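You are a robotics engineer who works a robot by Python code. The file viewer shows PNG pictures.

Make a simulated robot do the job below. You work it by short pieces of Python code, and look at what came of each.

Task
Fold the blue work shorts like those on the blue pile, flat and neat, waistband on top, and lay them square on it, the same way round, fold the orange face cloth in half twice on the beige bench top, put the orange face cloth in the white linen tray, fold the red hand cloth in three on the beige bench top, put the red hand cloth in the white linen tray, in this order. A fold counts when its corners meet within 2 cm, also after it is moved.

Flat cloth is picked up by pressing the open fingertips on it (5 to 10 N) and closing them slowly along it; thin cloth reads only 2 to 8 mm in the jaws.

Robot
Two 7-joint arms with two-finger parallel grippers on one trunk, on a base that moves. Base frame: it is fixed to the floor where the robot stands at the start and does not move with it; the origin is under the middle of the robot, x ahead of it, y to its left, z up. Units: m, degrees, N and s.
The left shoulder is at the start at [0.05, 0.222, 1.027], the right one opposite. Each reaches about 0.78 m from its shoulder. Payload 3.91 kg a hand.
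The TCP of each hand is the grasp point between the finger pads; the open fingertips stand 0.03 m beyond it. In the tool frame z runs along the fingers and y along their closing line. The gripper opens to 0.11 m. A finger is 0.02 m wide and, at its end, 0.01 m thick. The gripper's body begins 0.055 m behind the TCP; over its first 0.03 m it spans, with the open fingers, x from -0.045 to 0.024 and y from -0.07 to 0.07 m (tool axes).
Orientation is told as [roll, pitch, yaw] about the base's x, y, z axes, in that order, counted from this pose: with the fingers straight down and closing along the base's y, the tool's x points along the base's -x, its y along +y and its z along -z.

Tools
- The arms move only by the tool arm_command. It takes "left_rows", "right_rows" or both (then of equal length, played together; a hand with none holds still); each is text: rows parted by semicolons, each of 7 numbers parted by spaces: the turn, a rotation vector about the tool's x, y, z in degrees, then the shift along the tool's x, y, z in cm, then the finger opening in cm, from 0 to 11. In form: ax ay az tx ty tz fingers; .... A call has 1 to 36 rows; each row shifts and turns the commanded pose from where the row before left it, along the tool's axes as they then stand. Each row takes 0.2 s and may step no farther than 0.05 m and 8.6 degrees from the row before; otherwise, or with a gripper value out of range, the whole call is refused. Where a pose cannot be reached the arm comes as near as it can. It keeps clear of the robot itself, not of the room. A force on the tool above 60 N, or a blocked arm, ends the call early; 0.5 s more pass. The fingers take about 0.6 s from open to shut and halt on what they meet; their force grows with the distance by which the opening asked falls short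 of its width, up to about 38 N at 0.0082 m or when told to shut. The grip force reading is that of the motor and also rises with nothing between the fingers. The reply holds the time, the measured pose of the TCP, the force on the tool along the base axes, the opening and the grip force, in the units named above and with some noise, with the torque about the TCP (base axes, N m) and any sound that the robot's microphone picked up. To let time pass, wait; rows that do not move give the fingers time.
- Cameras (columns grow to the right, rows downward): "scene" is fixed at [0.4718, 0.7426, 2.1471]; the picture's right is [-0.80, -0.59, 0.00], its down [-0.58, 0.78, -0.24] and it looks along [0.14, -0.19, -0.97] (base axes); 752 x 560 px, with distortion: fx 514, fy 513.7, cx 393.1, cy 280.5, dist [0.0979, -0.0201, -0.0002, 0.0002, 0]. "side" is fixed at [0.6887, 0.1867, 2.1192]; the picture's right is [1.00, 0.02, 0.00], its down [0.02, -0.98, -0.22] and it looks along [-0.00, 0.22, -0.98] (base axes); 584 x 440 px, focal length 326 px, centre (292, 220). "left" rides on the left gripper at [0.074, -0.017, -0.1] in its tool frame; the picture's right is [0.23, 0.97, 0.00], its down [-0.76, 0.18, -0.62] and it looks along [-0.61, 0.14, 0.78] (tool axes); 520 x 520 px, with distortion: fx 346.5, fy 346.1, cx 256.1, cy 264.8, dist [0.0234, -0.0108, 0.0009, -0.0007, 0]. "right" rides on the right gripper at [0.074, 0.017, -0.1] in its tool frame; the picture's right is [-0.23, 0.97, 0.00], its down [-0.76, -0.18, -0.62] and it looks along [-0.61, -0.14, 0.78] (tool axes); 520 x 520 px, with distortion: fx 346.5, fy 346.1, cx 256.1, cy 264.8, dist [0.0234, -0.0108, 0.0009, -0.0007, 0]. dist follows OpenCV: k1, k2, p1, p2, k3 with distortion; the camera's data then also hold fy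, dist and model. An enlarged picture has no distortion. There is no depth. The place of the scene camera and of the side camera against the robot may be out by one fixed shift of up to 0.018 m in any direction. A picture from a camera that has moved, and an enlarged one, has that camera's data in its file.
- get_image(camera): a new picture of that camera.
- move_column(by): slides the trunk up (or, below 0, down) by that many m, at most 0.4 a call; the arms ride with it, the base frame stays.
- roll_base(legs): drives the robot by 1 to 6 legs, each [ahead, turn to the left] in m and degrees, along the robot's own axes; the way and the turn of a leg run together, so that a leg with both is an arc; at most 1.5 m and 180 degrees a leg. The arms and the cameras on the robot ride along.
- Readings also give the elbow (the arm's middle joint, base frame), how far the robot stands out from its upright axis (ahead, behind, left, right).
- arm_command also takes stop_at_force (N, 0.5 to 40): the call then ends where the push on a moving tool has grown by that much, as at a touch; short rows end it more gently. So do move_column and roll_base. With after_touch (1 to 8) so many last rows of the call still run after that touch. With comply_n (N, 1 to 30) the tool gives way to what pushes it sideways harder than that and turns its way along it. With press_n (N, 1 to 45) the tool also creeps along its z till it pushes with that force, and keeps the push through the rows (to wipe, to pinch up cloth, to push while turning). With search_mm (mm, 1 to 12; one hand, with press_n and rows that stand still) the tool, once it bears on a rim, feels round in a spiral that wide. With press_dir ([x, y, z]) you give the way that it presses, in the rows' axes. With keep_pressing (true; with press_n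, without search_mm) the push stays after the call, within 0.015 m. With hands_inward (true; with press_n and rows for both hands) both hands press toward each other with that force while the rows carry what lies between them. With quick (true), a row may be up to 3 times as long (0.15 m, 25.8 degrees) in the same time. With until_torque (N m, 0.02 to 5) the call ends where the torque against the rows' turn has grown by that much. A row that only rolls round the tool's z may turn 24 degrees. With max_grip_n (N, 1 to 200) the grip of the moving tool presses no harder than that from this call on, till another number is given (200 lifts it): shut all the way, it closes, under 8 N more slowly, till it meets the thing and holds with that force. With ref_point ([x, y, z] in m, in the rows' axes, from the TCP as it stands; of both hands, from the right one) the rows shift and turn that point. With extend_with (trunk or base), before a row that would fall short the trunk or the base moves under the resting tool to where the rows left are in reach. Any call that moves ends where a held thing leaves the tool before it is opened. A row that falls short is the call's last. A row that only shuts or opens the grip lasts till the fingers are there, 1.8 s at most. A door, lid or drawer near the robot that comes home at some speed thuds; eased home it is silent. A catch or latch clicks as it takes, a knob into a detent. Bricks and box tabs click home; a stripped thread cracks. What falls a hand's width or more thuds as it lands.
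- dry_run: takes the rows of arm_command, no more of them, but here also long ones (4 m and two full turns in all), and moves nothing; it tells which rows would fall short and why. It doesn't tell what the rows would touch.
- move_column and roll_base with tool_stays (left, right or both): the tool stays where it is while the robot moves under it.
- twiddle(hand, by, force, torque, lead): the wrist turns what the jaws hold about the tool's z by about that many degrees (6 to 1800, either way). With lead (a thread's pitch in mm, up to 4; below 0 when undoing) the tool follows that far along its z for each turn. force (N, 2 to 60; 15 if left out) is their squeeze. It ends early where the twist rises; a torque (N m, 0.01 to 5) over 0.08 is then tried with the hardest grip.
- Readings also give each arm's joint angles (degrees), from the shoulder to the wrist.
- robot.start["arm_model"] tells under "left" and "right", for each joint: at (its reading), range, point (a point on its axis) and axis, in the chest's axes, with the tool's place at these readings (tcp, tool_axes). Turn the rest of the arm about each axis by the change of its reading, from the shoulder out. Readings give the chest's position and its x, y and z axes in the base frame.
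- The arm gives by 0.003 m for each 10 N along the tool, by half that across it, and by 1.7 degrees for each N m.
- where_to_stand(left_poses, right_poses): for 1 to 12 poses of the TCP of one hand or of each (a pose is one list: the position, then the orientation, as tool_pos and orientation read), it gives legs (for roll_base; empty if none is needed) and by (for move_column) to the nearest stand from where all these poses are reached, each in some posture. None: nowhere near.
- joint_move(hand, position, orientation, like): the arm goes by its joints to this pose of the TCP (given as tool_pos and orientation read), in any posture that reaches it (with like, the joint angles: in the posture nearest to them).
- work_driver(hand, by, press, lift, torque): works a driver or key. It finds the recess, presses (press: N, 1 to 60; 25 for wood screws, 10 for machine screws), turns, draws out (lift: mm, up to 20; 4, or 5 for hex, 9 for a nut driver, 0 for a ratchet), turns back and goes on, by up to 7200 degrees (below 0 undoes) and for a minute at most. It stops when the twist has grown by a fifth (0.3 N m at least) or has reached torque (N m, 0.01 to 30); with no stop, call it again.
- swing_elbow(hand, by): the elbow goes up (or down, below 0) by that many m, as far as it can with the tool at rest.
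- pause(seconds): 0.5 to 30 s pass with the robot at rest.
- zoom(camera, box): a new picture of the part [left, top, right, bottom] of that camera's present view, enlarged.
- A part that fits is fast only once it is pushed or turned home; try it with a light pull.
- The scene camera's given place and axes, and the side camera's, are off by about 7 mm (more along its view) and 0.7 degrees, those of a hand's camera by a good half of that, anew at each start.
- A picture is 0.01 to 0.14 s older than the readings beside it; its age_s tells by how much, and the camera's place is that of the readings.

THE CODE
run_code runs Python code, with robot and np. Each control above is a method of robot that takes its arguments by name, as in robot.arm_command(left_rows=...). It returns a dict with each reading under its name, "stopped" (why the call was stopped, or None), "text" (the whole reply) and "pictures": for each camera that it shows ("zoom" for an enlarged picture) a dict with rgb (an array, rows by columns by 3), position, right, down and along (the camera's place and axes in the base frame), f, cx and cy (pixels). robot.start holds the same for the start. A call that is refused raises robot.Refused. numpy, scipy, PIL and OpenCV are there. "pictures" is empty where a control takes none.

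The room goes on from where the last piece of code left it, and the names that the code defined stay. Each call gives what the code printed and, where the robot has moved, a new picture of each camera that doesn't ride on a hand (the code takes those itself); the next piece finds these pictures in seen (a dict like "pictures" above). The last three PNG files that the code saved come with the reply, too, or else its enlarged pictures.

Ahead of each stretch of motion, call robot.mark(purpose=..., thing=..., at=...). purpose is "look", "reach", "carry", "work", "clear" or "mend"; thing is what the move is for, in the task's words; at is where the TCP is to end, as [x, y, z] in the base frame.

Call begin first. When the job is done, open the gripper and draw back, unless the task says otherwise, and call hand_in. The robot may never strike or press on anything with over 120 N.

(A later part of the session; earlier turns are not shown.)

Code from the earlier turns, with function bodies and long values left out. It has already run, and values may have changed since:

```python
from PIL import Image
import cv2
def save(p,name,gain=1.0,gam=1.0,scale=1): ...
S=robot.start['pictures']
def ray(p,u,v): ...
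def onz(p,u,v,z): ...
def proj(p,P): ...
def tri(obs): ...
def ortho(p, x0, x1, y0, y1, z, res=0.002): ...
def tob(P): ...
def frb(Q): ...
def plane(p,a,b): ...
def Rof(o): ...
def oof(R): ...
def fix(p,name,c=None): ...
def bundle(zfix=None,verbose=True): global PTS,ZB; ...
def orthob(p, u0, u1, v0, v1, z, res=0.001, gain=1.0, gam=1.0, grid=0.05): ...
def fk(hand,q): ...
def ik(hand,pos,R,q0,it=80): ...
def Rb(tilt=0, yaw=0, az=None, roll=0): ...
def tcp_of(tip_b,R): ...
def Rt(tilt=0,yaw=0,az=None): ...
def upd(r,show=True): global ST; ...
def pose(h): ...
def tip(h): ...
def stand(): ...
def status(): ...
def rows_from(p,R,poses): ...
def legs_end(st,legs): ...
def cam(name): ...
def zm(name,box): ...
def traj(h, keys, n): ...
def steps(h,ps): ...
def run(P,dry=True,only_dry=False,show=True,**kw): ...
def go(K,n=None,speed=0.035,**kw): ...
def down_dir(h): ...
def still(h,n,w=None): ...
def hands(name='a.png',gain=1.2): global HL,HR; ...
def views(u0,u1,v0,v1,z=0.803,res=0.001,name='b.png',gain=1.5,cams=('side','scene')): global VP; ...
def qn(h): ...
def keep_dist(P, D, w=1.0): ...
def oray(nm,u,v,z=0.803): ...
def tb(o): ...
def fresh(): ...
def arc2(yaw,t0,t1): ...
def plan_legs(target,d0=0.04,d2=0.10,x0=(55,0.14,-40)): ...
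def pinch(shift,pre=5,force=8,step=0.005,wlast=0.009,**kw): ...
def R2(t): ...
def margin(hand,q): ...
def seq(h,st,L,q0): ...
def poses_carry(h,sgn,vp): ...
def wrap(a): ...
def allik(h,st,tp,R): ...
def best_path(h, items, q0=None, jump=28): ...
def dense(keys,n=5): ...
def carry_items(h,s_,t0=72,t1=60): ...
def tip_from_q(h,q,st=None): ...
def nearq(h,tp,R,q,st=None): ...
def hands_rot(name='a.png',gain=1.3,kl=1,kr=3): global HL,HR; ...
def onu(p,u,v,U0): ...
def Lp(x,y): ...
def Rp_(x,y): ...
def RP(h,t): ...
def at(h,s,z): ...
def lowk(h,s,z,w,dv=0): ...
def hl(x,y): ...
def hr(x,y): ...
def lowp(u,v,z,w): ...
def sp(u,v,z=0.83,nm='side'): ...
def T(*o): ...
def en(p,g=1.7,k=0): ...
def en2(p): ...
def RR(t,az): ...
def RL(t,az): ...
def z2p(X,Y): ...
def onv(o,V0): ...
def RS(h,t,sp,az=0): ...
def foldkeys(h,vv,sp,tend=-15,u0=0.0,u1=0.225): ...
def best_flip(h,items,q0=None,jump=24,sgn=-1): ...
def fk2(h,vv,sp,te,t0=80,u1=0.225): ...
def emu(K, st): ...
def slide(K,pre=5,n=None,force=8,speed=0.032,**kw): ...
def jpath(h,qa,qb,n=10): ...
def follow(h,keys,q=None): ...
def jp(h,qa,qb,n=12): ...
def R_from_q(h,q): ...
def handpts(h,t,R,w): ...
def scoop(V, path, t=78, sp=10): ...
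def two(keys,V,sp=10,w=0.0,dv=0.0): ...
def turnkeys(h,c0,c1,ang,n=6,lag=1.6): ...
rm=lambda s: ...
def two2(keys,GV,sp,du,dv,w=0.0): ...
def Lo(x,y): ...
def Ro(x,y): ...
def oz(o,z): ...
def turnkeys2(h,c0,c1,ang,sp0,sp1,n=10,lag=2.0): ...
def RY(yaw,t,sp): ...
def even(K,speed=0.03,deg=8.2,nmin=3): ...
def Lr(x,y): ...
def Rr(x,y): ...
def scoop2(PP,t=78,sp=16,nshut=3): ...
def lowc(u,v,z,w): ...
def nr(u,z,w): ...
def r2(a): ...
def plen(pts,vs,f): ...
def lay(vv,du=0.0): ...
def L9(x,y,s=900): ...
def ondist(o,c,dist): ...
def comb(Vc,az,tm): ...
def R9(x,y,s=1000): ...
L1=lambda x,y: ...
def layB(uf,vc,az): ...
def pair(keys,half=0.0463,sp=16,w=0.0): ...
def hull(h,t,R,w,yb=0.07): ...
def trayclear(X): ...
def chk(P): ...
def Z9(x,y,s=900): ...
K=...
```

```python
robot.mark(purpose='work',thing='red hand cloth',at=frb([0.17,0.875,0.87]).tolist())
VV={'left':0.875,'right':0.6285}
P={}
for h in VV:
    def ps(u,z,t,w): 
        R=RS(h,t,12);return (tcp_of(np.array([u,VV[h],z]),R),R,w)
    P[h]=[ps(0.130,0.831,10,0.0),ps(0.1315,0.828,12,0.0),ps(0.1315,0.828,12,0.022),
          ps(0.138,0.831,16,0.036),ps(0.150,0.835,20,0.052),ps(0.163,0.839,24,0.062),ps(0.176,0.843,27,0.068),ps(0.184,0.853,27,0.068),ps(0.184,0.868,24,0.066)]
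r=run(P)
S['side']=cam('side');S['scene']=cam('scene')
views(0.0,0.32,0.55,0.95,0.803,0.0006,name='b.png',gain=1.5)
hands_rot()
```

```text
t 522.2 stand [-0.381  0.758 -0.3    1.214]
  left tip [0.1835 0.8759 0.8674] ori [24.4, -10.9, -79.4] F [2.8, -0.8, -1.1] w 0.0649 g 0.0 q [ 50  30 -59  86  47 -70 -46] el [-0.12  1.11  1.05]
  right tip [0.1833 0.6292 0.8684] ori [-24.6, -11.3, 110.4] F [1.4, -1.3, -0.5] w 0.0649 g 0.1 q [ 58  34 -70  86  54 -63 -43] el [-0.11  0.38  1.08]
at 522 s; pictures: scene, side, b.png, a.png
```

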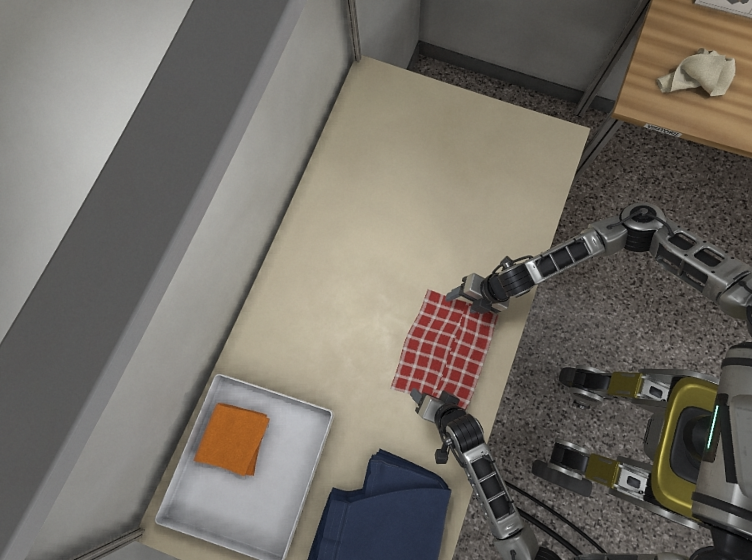

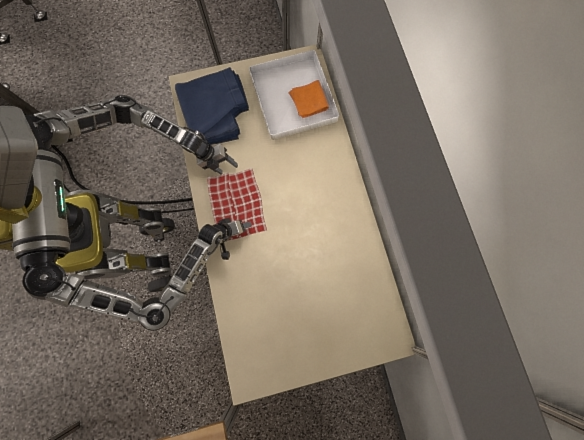

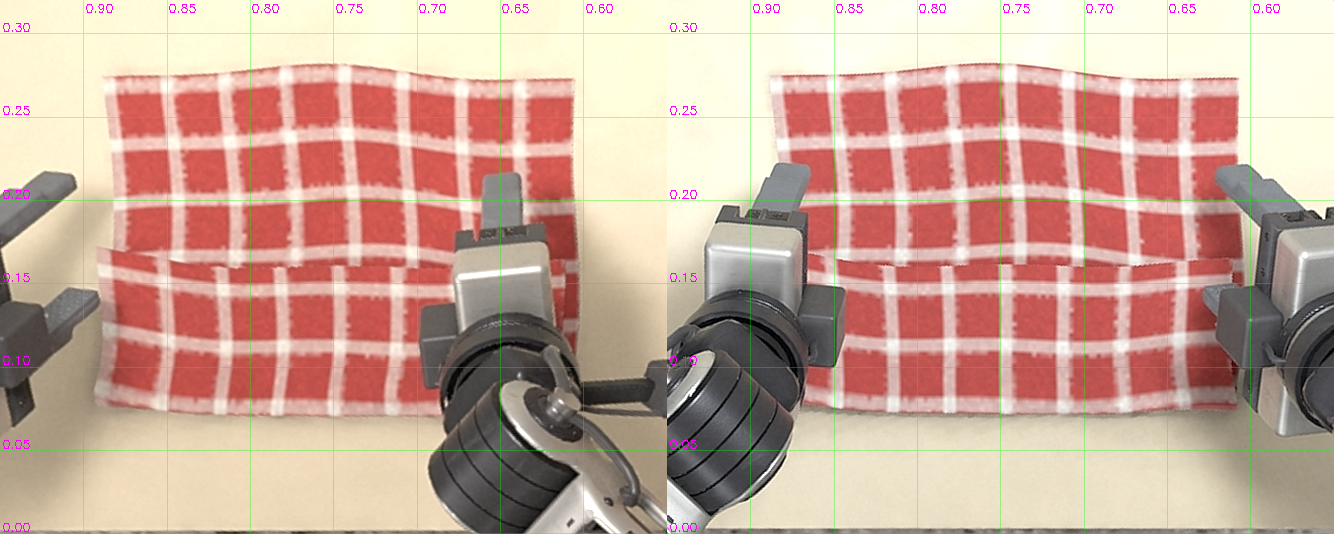

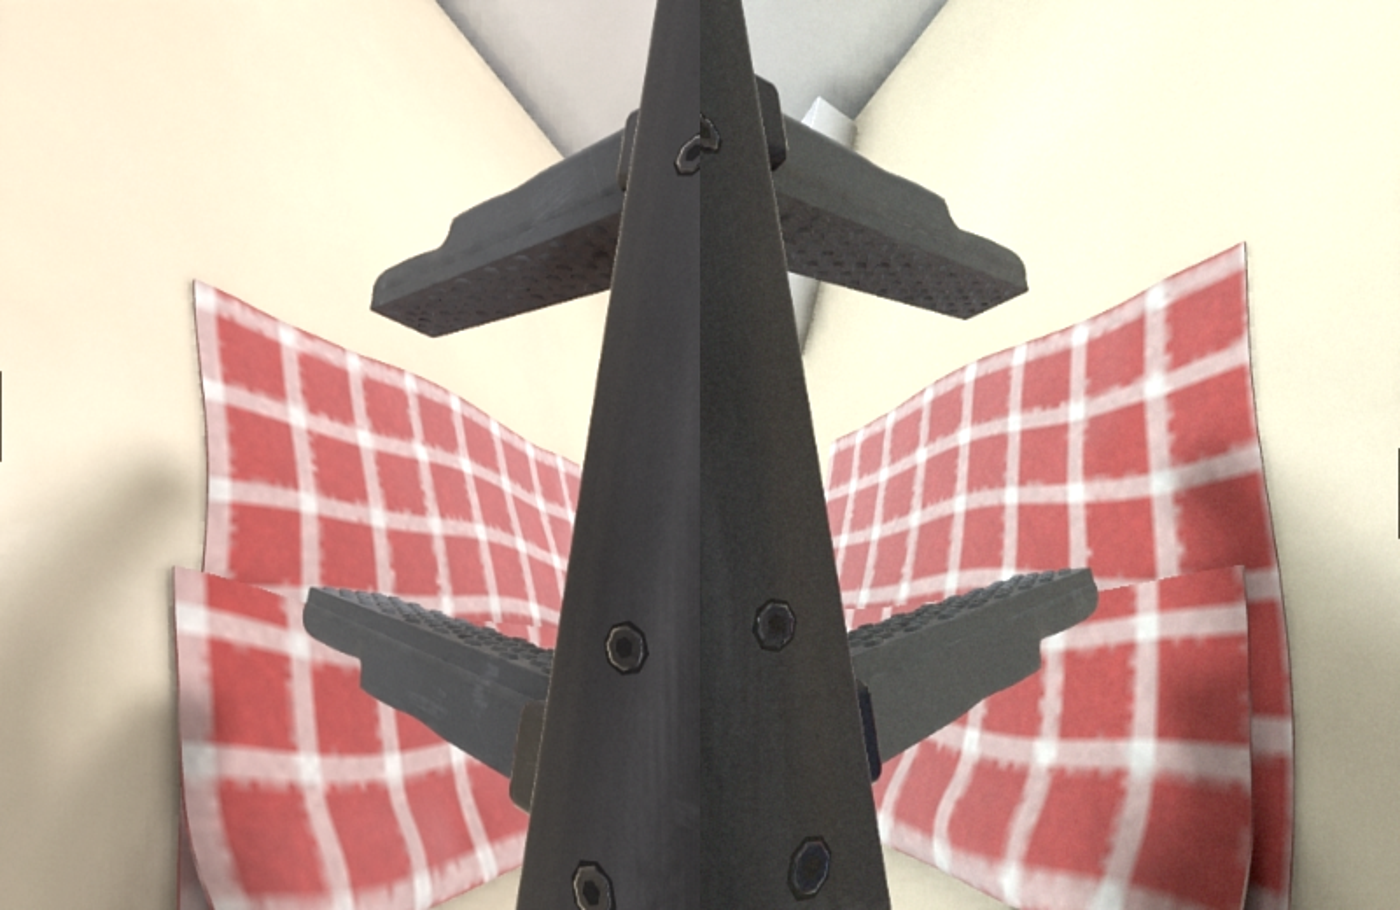

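```python
robot.mark(purpose='reach',thing='red hand cloth',at=frb([0.157,0.862,0.842]).tolist())
VV={'left':0.862,'right':0.640}
K={h:[(0.6,[0.160,VV[h]+(0.003 if h=='left' else -0.002),0.838],RS(h,5,12),0.06),(1,[0.157,VV[h],0.8125],RS(h,0,12),0.06)] for h in VV}
r=run(even(K,0.025))
robot.mark(purpose='work',thing='red hand cloth',at=frb([0.056,0.862,0.835]).tolist())
K={h:[(1,tip(h)+[d,0,0],RS(h,0,12),0.06)] for h,d in(('left',-0.1015),('right',-0.0995))}
r=slide(K,pre=5,force=7)
print(r['stopped'])
S['side']=cam('side');S['scene']=cam('scene')
views(-0.08,0.24,0.55,0.95,0.803,0.0006,name='b.png',gain=1.5)
hands_rot()
```

```text
t 524.0 stand [-0.381  0.758 -0.3    1.214]
  left tip [0.1568 0.8611 0.8132] ori [0.4, -12.1, -74.9] F [0.4, -0.1, 1.0] w 0.0589 g 0.1 q [ 54  18 -59  61  62 -80 -57] el [-0.09  1.06  1.05]
  right tip [0.157  0.6394 0.8118] ori [0.2, -11.7, 105.4] F [1.7, 1.0, 1.6] w 0.0589 g 0.2 q [ 59  21 -70  60  72 -76 -57] el [-0.08  0.44  1.08]
t 526.4 stand [-0.382  0.758 -0.3    1.214]
  left tip [0.0557 0.8612 0.8033] ori [-0.1, -12.0, -74.2] F [4.7, 0.9, 7.7] w 0.0587 g 0.0 q [ 42  31 -60  91  58 -82 -41] el [-0.14  1.12  1.02]
  right tip [0.0594 0.6399 0.8041] ori [-0.1, -11.9, 105.4] F [1.3, 2.3, 7.7] w 0.0587 g 0.1 q [ 50  34 -71  90  66 -76 -40] el [-0.13  0.38  1.06]
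None
at 527 s; pictures: scene, side, b.png, a.png
```

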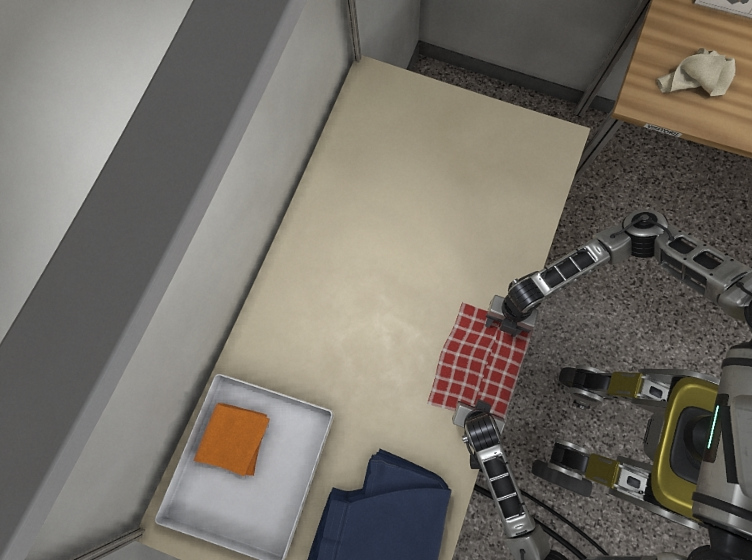

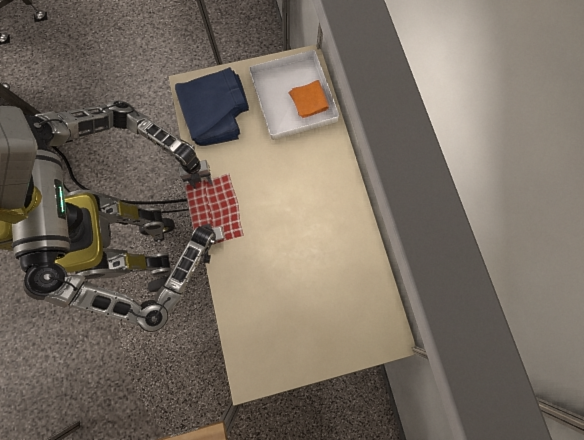

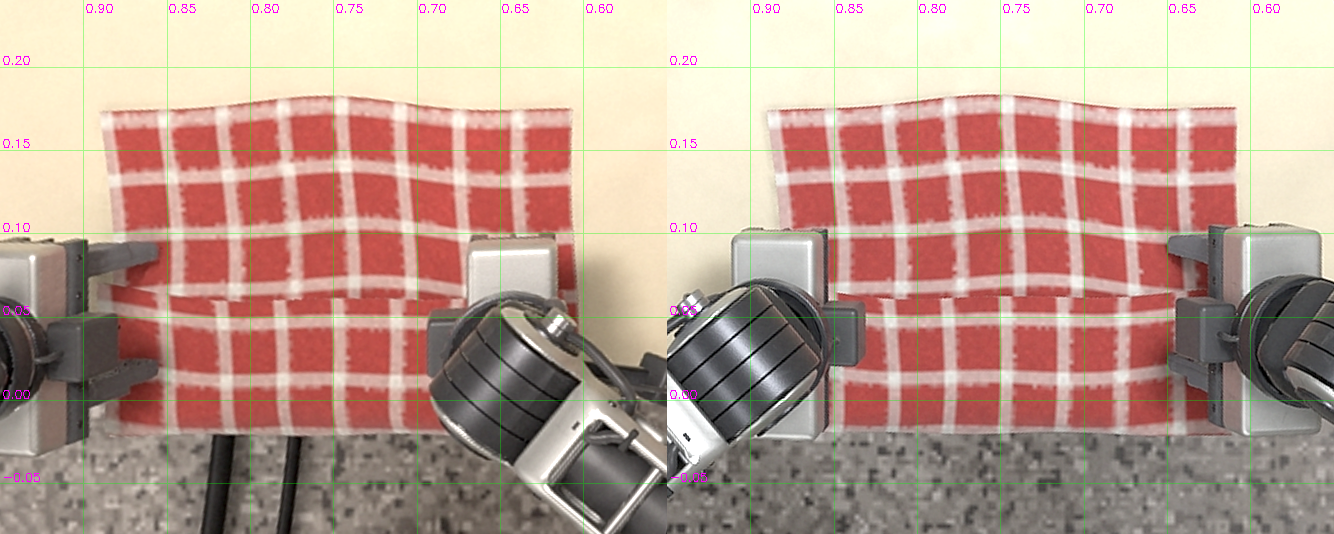

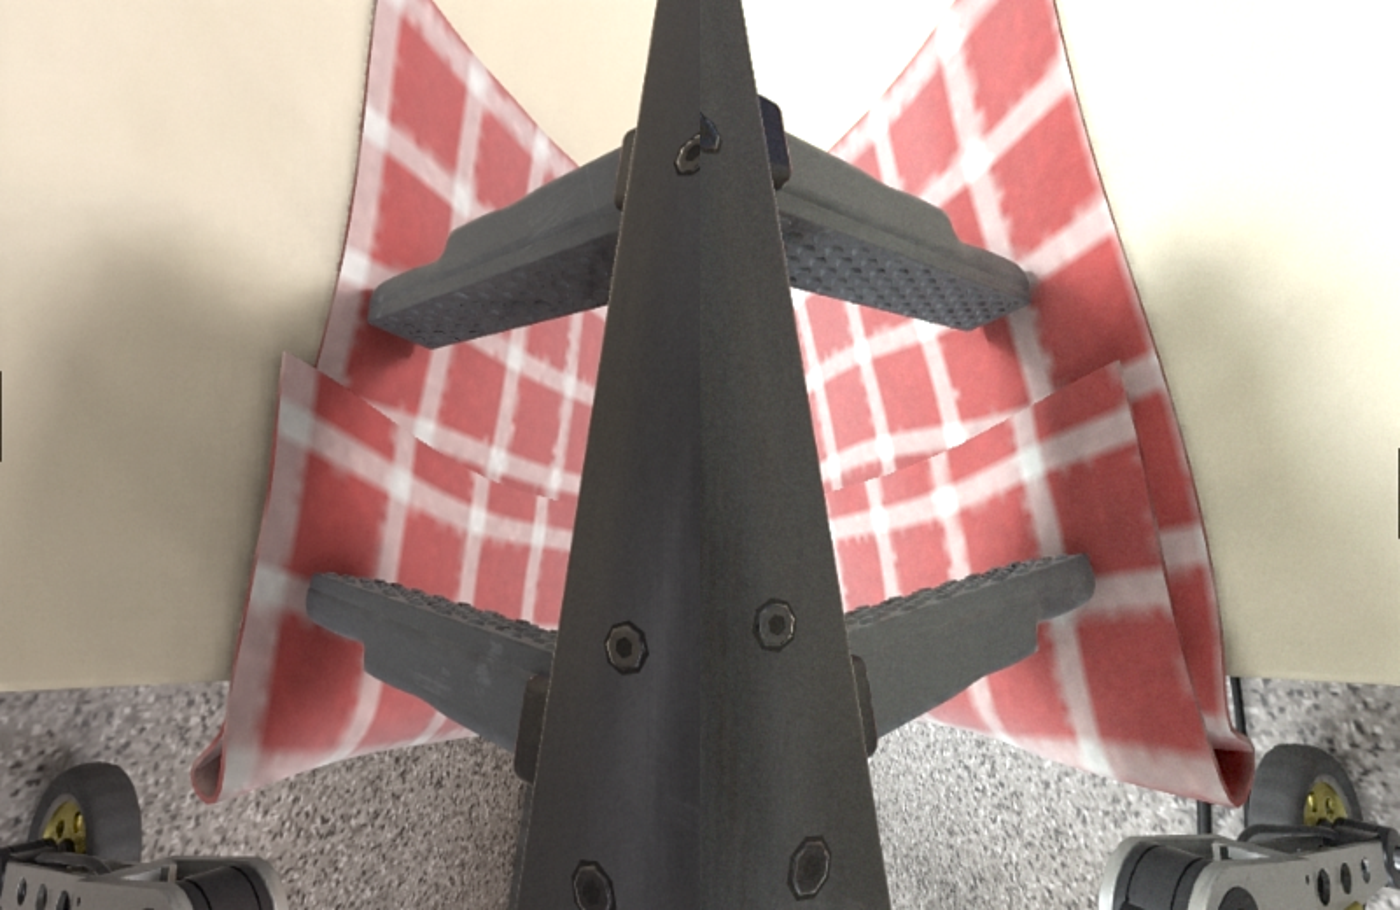

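```python
robot.mark(purpose='reach',thing='red hand cloth',at=frb([-0.036,0.874,0.803]).tolist())
VG={'left':0.873,'right':0.627};VO={'left':0.912,'right':0.584}
K={}
for h in VG:
    v0=tip(h)[1]
    K[h]=[(0.15,[0.051,v0,0.825],RS(h,4,12),0.06),(0.52,[0.008,VO[h],0.843],RS(h,45,12),0.06),(0.80,[-0.012,VO[h],0.803],RS(h,75,12),0.06),(1,[-0.007,VG[h],0.798],RS(h,78,12),0.06)]
r=run(even(K,0.03))
S['side']=cam('side');S['scene']=cam('scene')
views(-0.08,0.24,0.55,0.95,0.803,0.0006,name='b.png',gain=1.5)
hands_rot()
```

```text
t 529.6 stand [-0.381  0.758 -0.3    1.213]
  left tip [-0.0083  0.8733  0.7944] ori [78.1, -2.5, -86.6] F [3.3, 1.9, -1.6] w 0.0589 g 0.1 q [ -5  38 -62 104 -80 -49  22] el [-0.34  1.15  0.97]
  right tip [-0.0091  0.6269  0.7933] ori [-78.3, -2.8, 117.0] F [1.3, -0.5, -0.1] w 0.0589 g 0.0 q [  4  42 -73 104 -77 -56  26] el [-0.31  0.35  0.98]
at 530 s; pictures: scene, side, b.png, a.png
```

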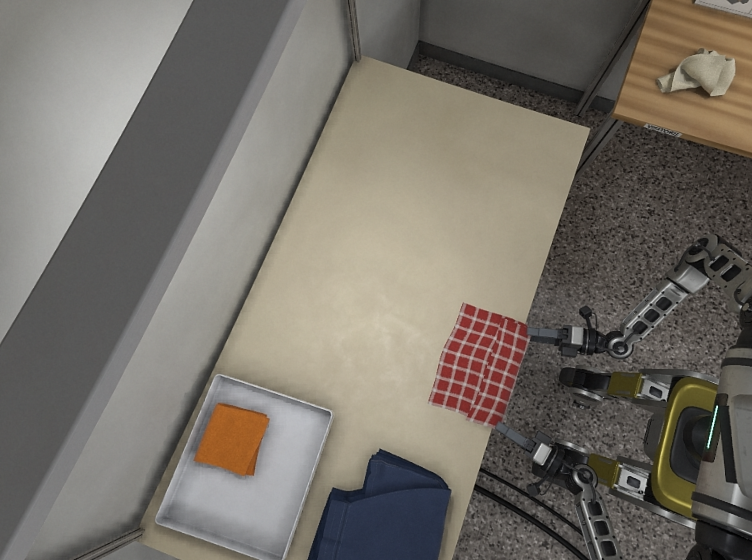

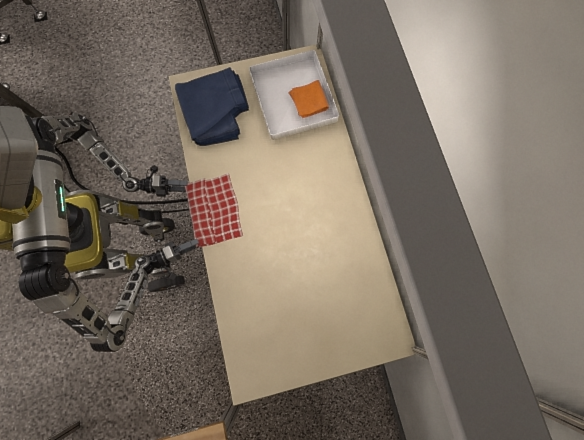

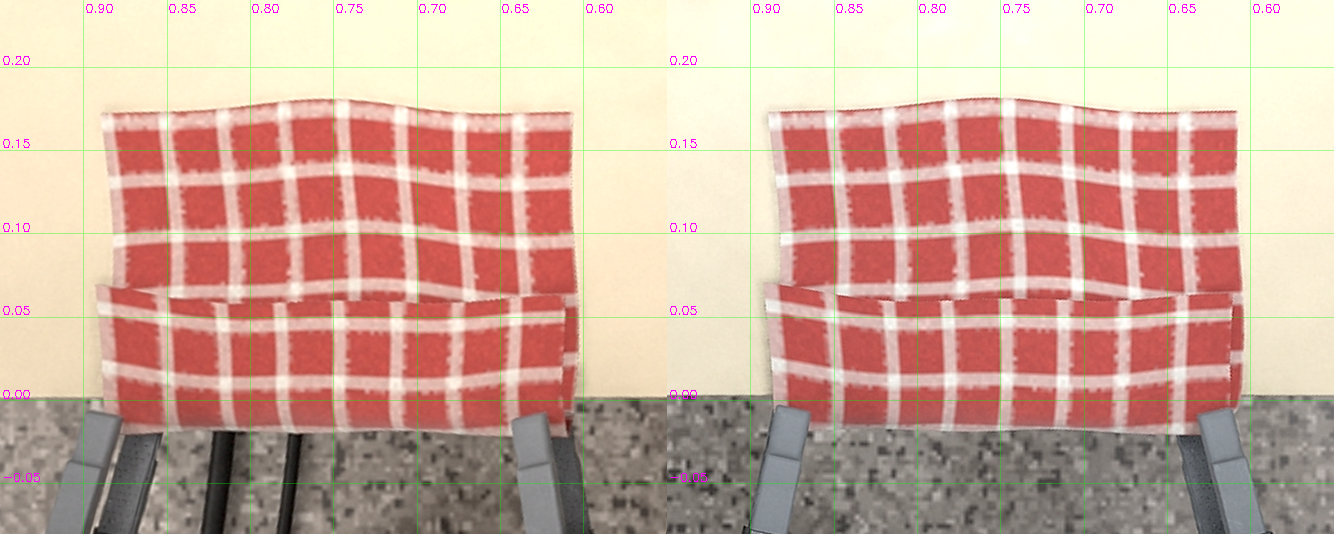

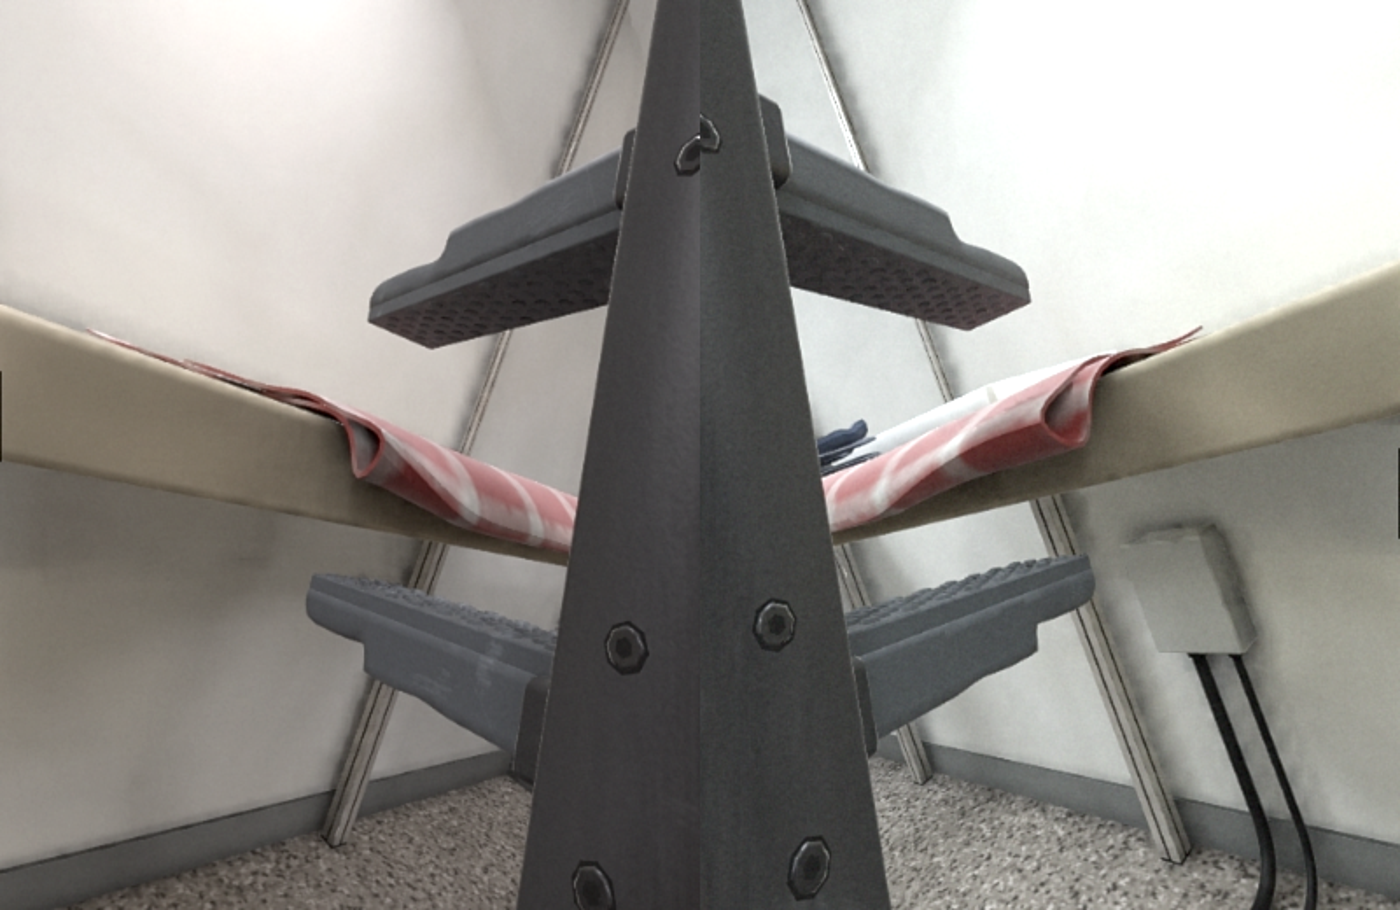

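```python
robot.mark(purpose='reach',thing='red hand cloth',at=frb([-0.037,0.873,0.807]).tolist())
path=[(-0.007,0.768,0.056),(-0.003,0.773,0.05),(-0.003,0.779,0.044),(-0.004,0.785,0.038),(-0.0055,0.791,0.031),(-0.007,0.796,0.024),(-0.0075,0.799,0.018)]
r=scoop2({h:[(u,VG[h],z,w) for u,z,w in path] for h in VG},t=82,sp=12,nshut=0)
S['side']=cam('side');S['scene']=cam('scene')
views(-0.08,0.24,0.55,0.95,0.803,0.0006,name='b.png',gain=1.5)
hands_rot()
```

```text
t 531.6 stand [-0.381  0.758 -0.3    1.213]
  left tip [-0.006   0.8732  0.8078] ori [82.3, -1.7, -86.4] F [4.8, 0.1, -1.9] w 0.0179 g 0.0 q [ -5  38 -62 103 -86 -51  25] el [-0.34  1.15  0.97]
  right tip [-0.0064  0.6262  0.8083] ori [-82.0, -1.6, 117.6] F [-1.3, 1.2, 2.5] w 0.0179 g 0.1 q [  4  43 -73 104 -81 -57  28] el [-0.31  0.35  0.98]
at 532 s; pictures: scene, side, b.png, a.png
```

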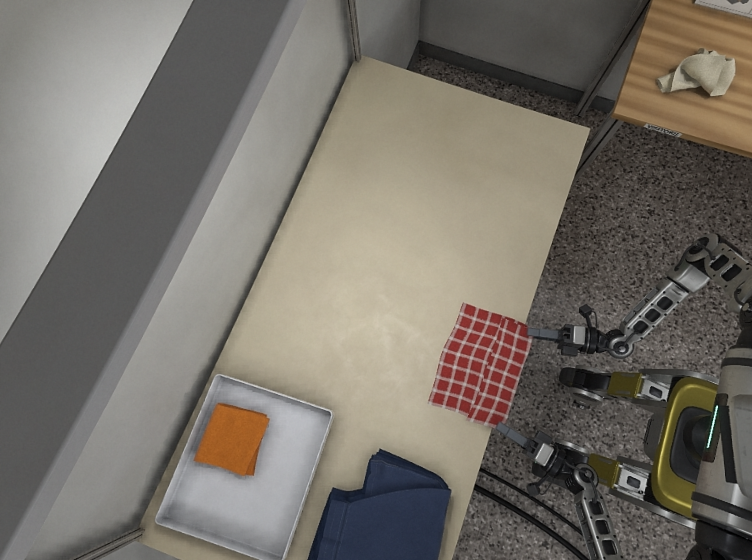

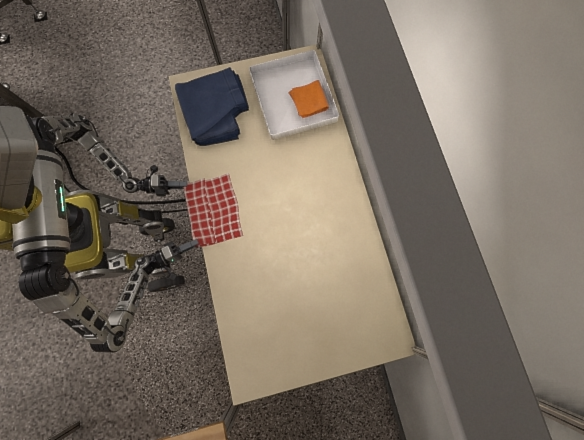

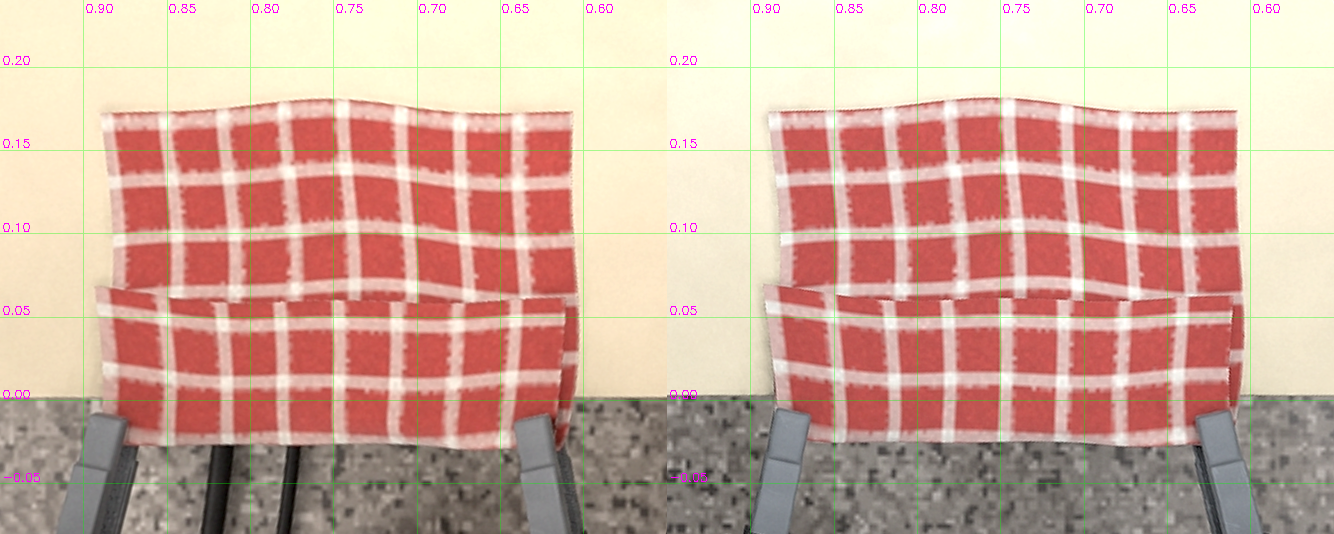

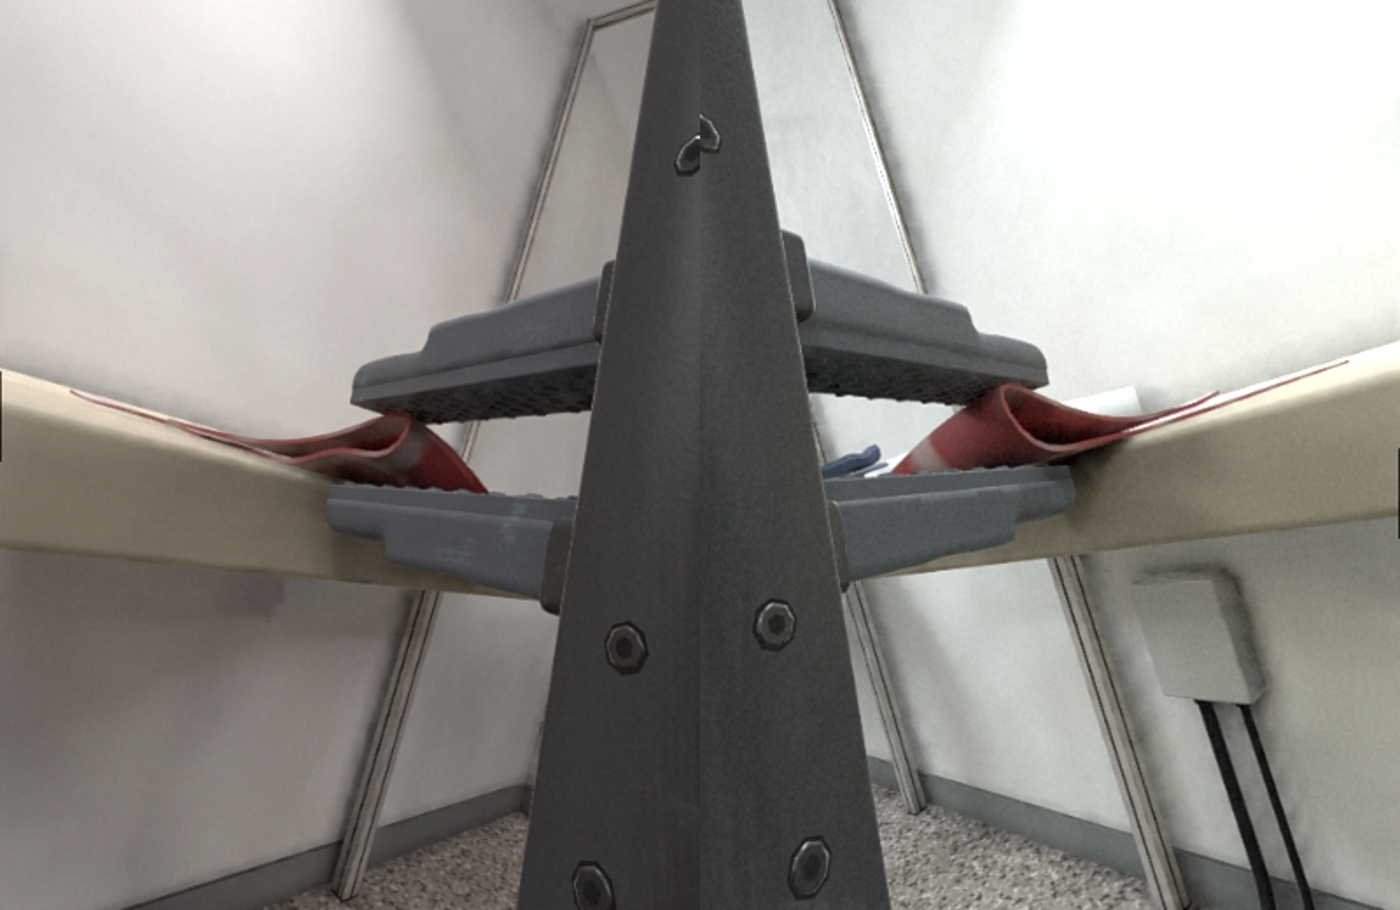

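```python
r=scoop2({h:[(-0.007,VG[h],0.800,0.010),(-0.007,VG[h],0.8005,0.004)] for h in VG},t=80,sp=12,nshut=3)
hands_rot('c.png')
robot.mark(purpose='work',thing='red hand cloth',at=frb([0.066,0.873,0.915]).tolist())
K=two([(0.25,0.002,0.828,66),(0.6,0.030,0.863,42),(1,0.073,0.887,12)],VG,sp=12)
r=run(even(K,0.02))
S['side']=cam('side');S['scene']=cam('scene')
views(-0.08,0.24,0.55,0.95,0.803,0.0006,name='b.png',gain=1.5)
hands_rot()
```

```text
t 537.9 stand [-0.381  0.758 -0.3    1.213]
  left tip [-0.0068  0.8726  0.8025] ori [80.2, -2.1, -86.4] F [3.7, 0.7, -0.2] w 0.0025 g 36.2 q [ -5  37 -62 104 -83 -50  23] el [-0.34  1.15  0.97]
  right tip [-0.0066  0.6273  0.8025] ori [-80.7, -2.0, 117.2] F [1.5, -0.5, 4.6] w 0.003 g 17.7 q [  4  42 -73 103 -79 -57  27] el [-0.31  0.35  0.98]
t 540.5 stand [-0.381  0.758 -0.3    1.214]
  left tip [0.0733 0.8733 0.8871] ori [12.5, -11.7, -77.4] F [0.4, -0.6, -0.4] w 0.0025 g 36.8 q [ 40  33 -48 107  50 -90 -40] el [-0.16  1.13  1.02]
  right tip [0.0734 0.6272 0.8869] ori [-12.1, -11.8, 107.8] F [1.6, 1.0, 0.4] w 0.0028 g 17.2 q [ 49  40 -60 106  58 -82 -36] el [-0.15  0.36  1.06]
at 541 s; pictures: scene, side, c.png, b.png, a.png
```

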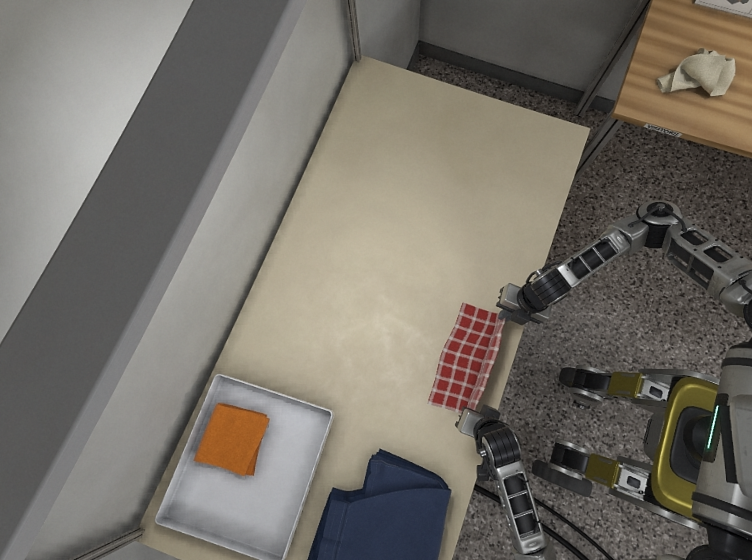

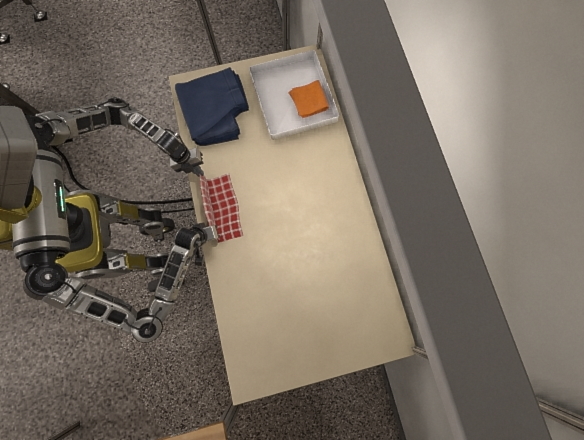

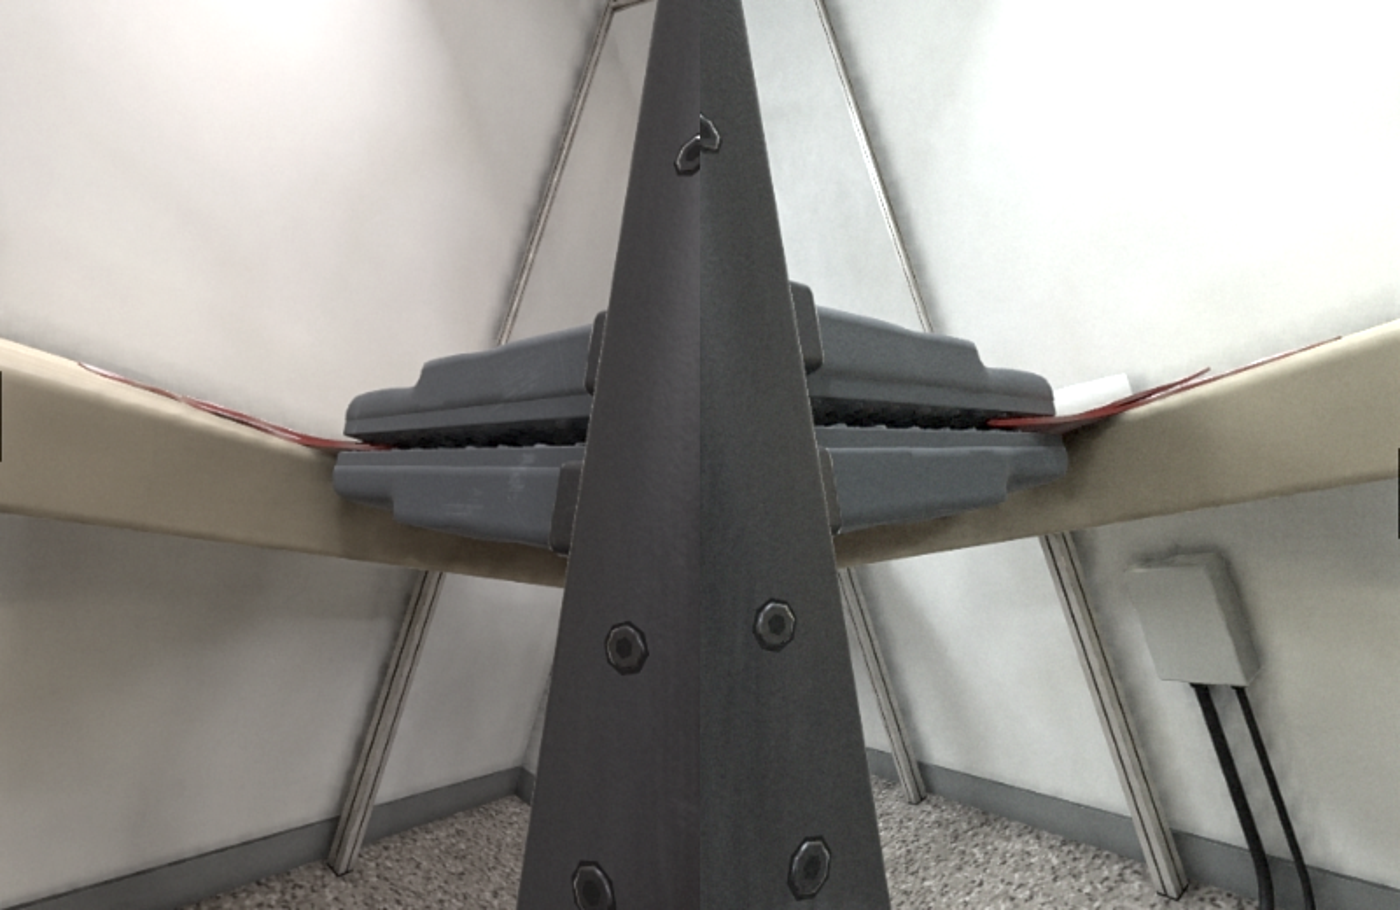

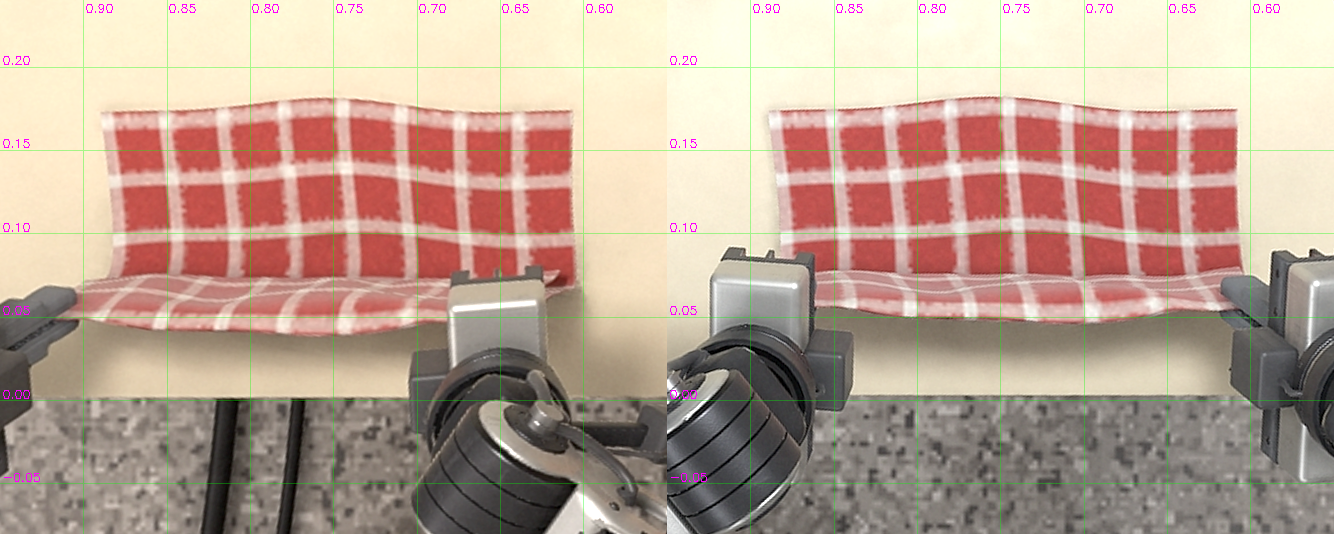

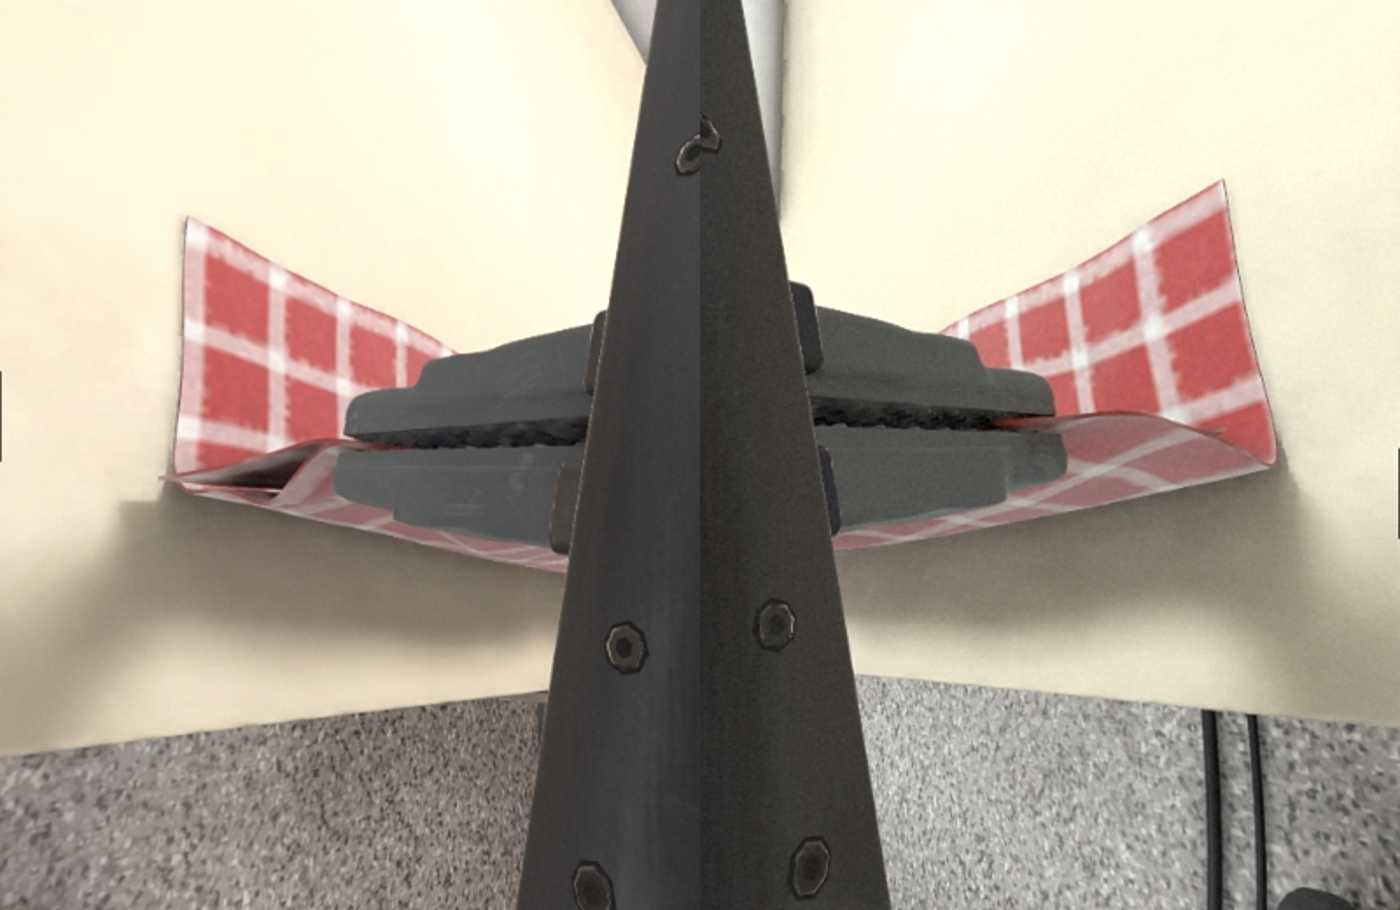

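```python
robot.mark(purpose='work',thing='red hand cloth',at=frb([0.117,0.873,0.872]).tolist())
K=two([(0.4,0.096,0.876,7),(0.72,0.110,0.860,5),(1,0.119,0.843,5)],VG,sp=12,dv=-0.001)
r=run(even(K,0.014))
S['side']=cam('side');S['scene']=cam('scene')
views(0.0,0.24,0.55,0.95,0.803,0.0006,name='b.png',gain=1.5)
hands_rot()
```

```text
t 542.7 stand [-0.381  0.758 -0.3    1.214]
  left tip [0.1182 0.8718 0.8431] ori [5.1, -11.7, -75.6] F [1.1, -0.2, 0.8] w 0.0025 g 36.6 q [ 45  26 -50  84  54 -87 -49] el [-0.13  1.09  1.03]
  right tip [0.1195 0.6254 0.8417] ori [-5.1, -11.6, 106.4] F [-1.0, -1.0, 1.9] w 0.0028 g 17.8 q [ 51  31 -61  84  62 -80 -48] el [-0.12  0.4   1.06]
at 543 s; pictures: scene, side, b.png, a.png
```

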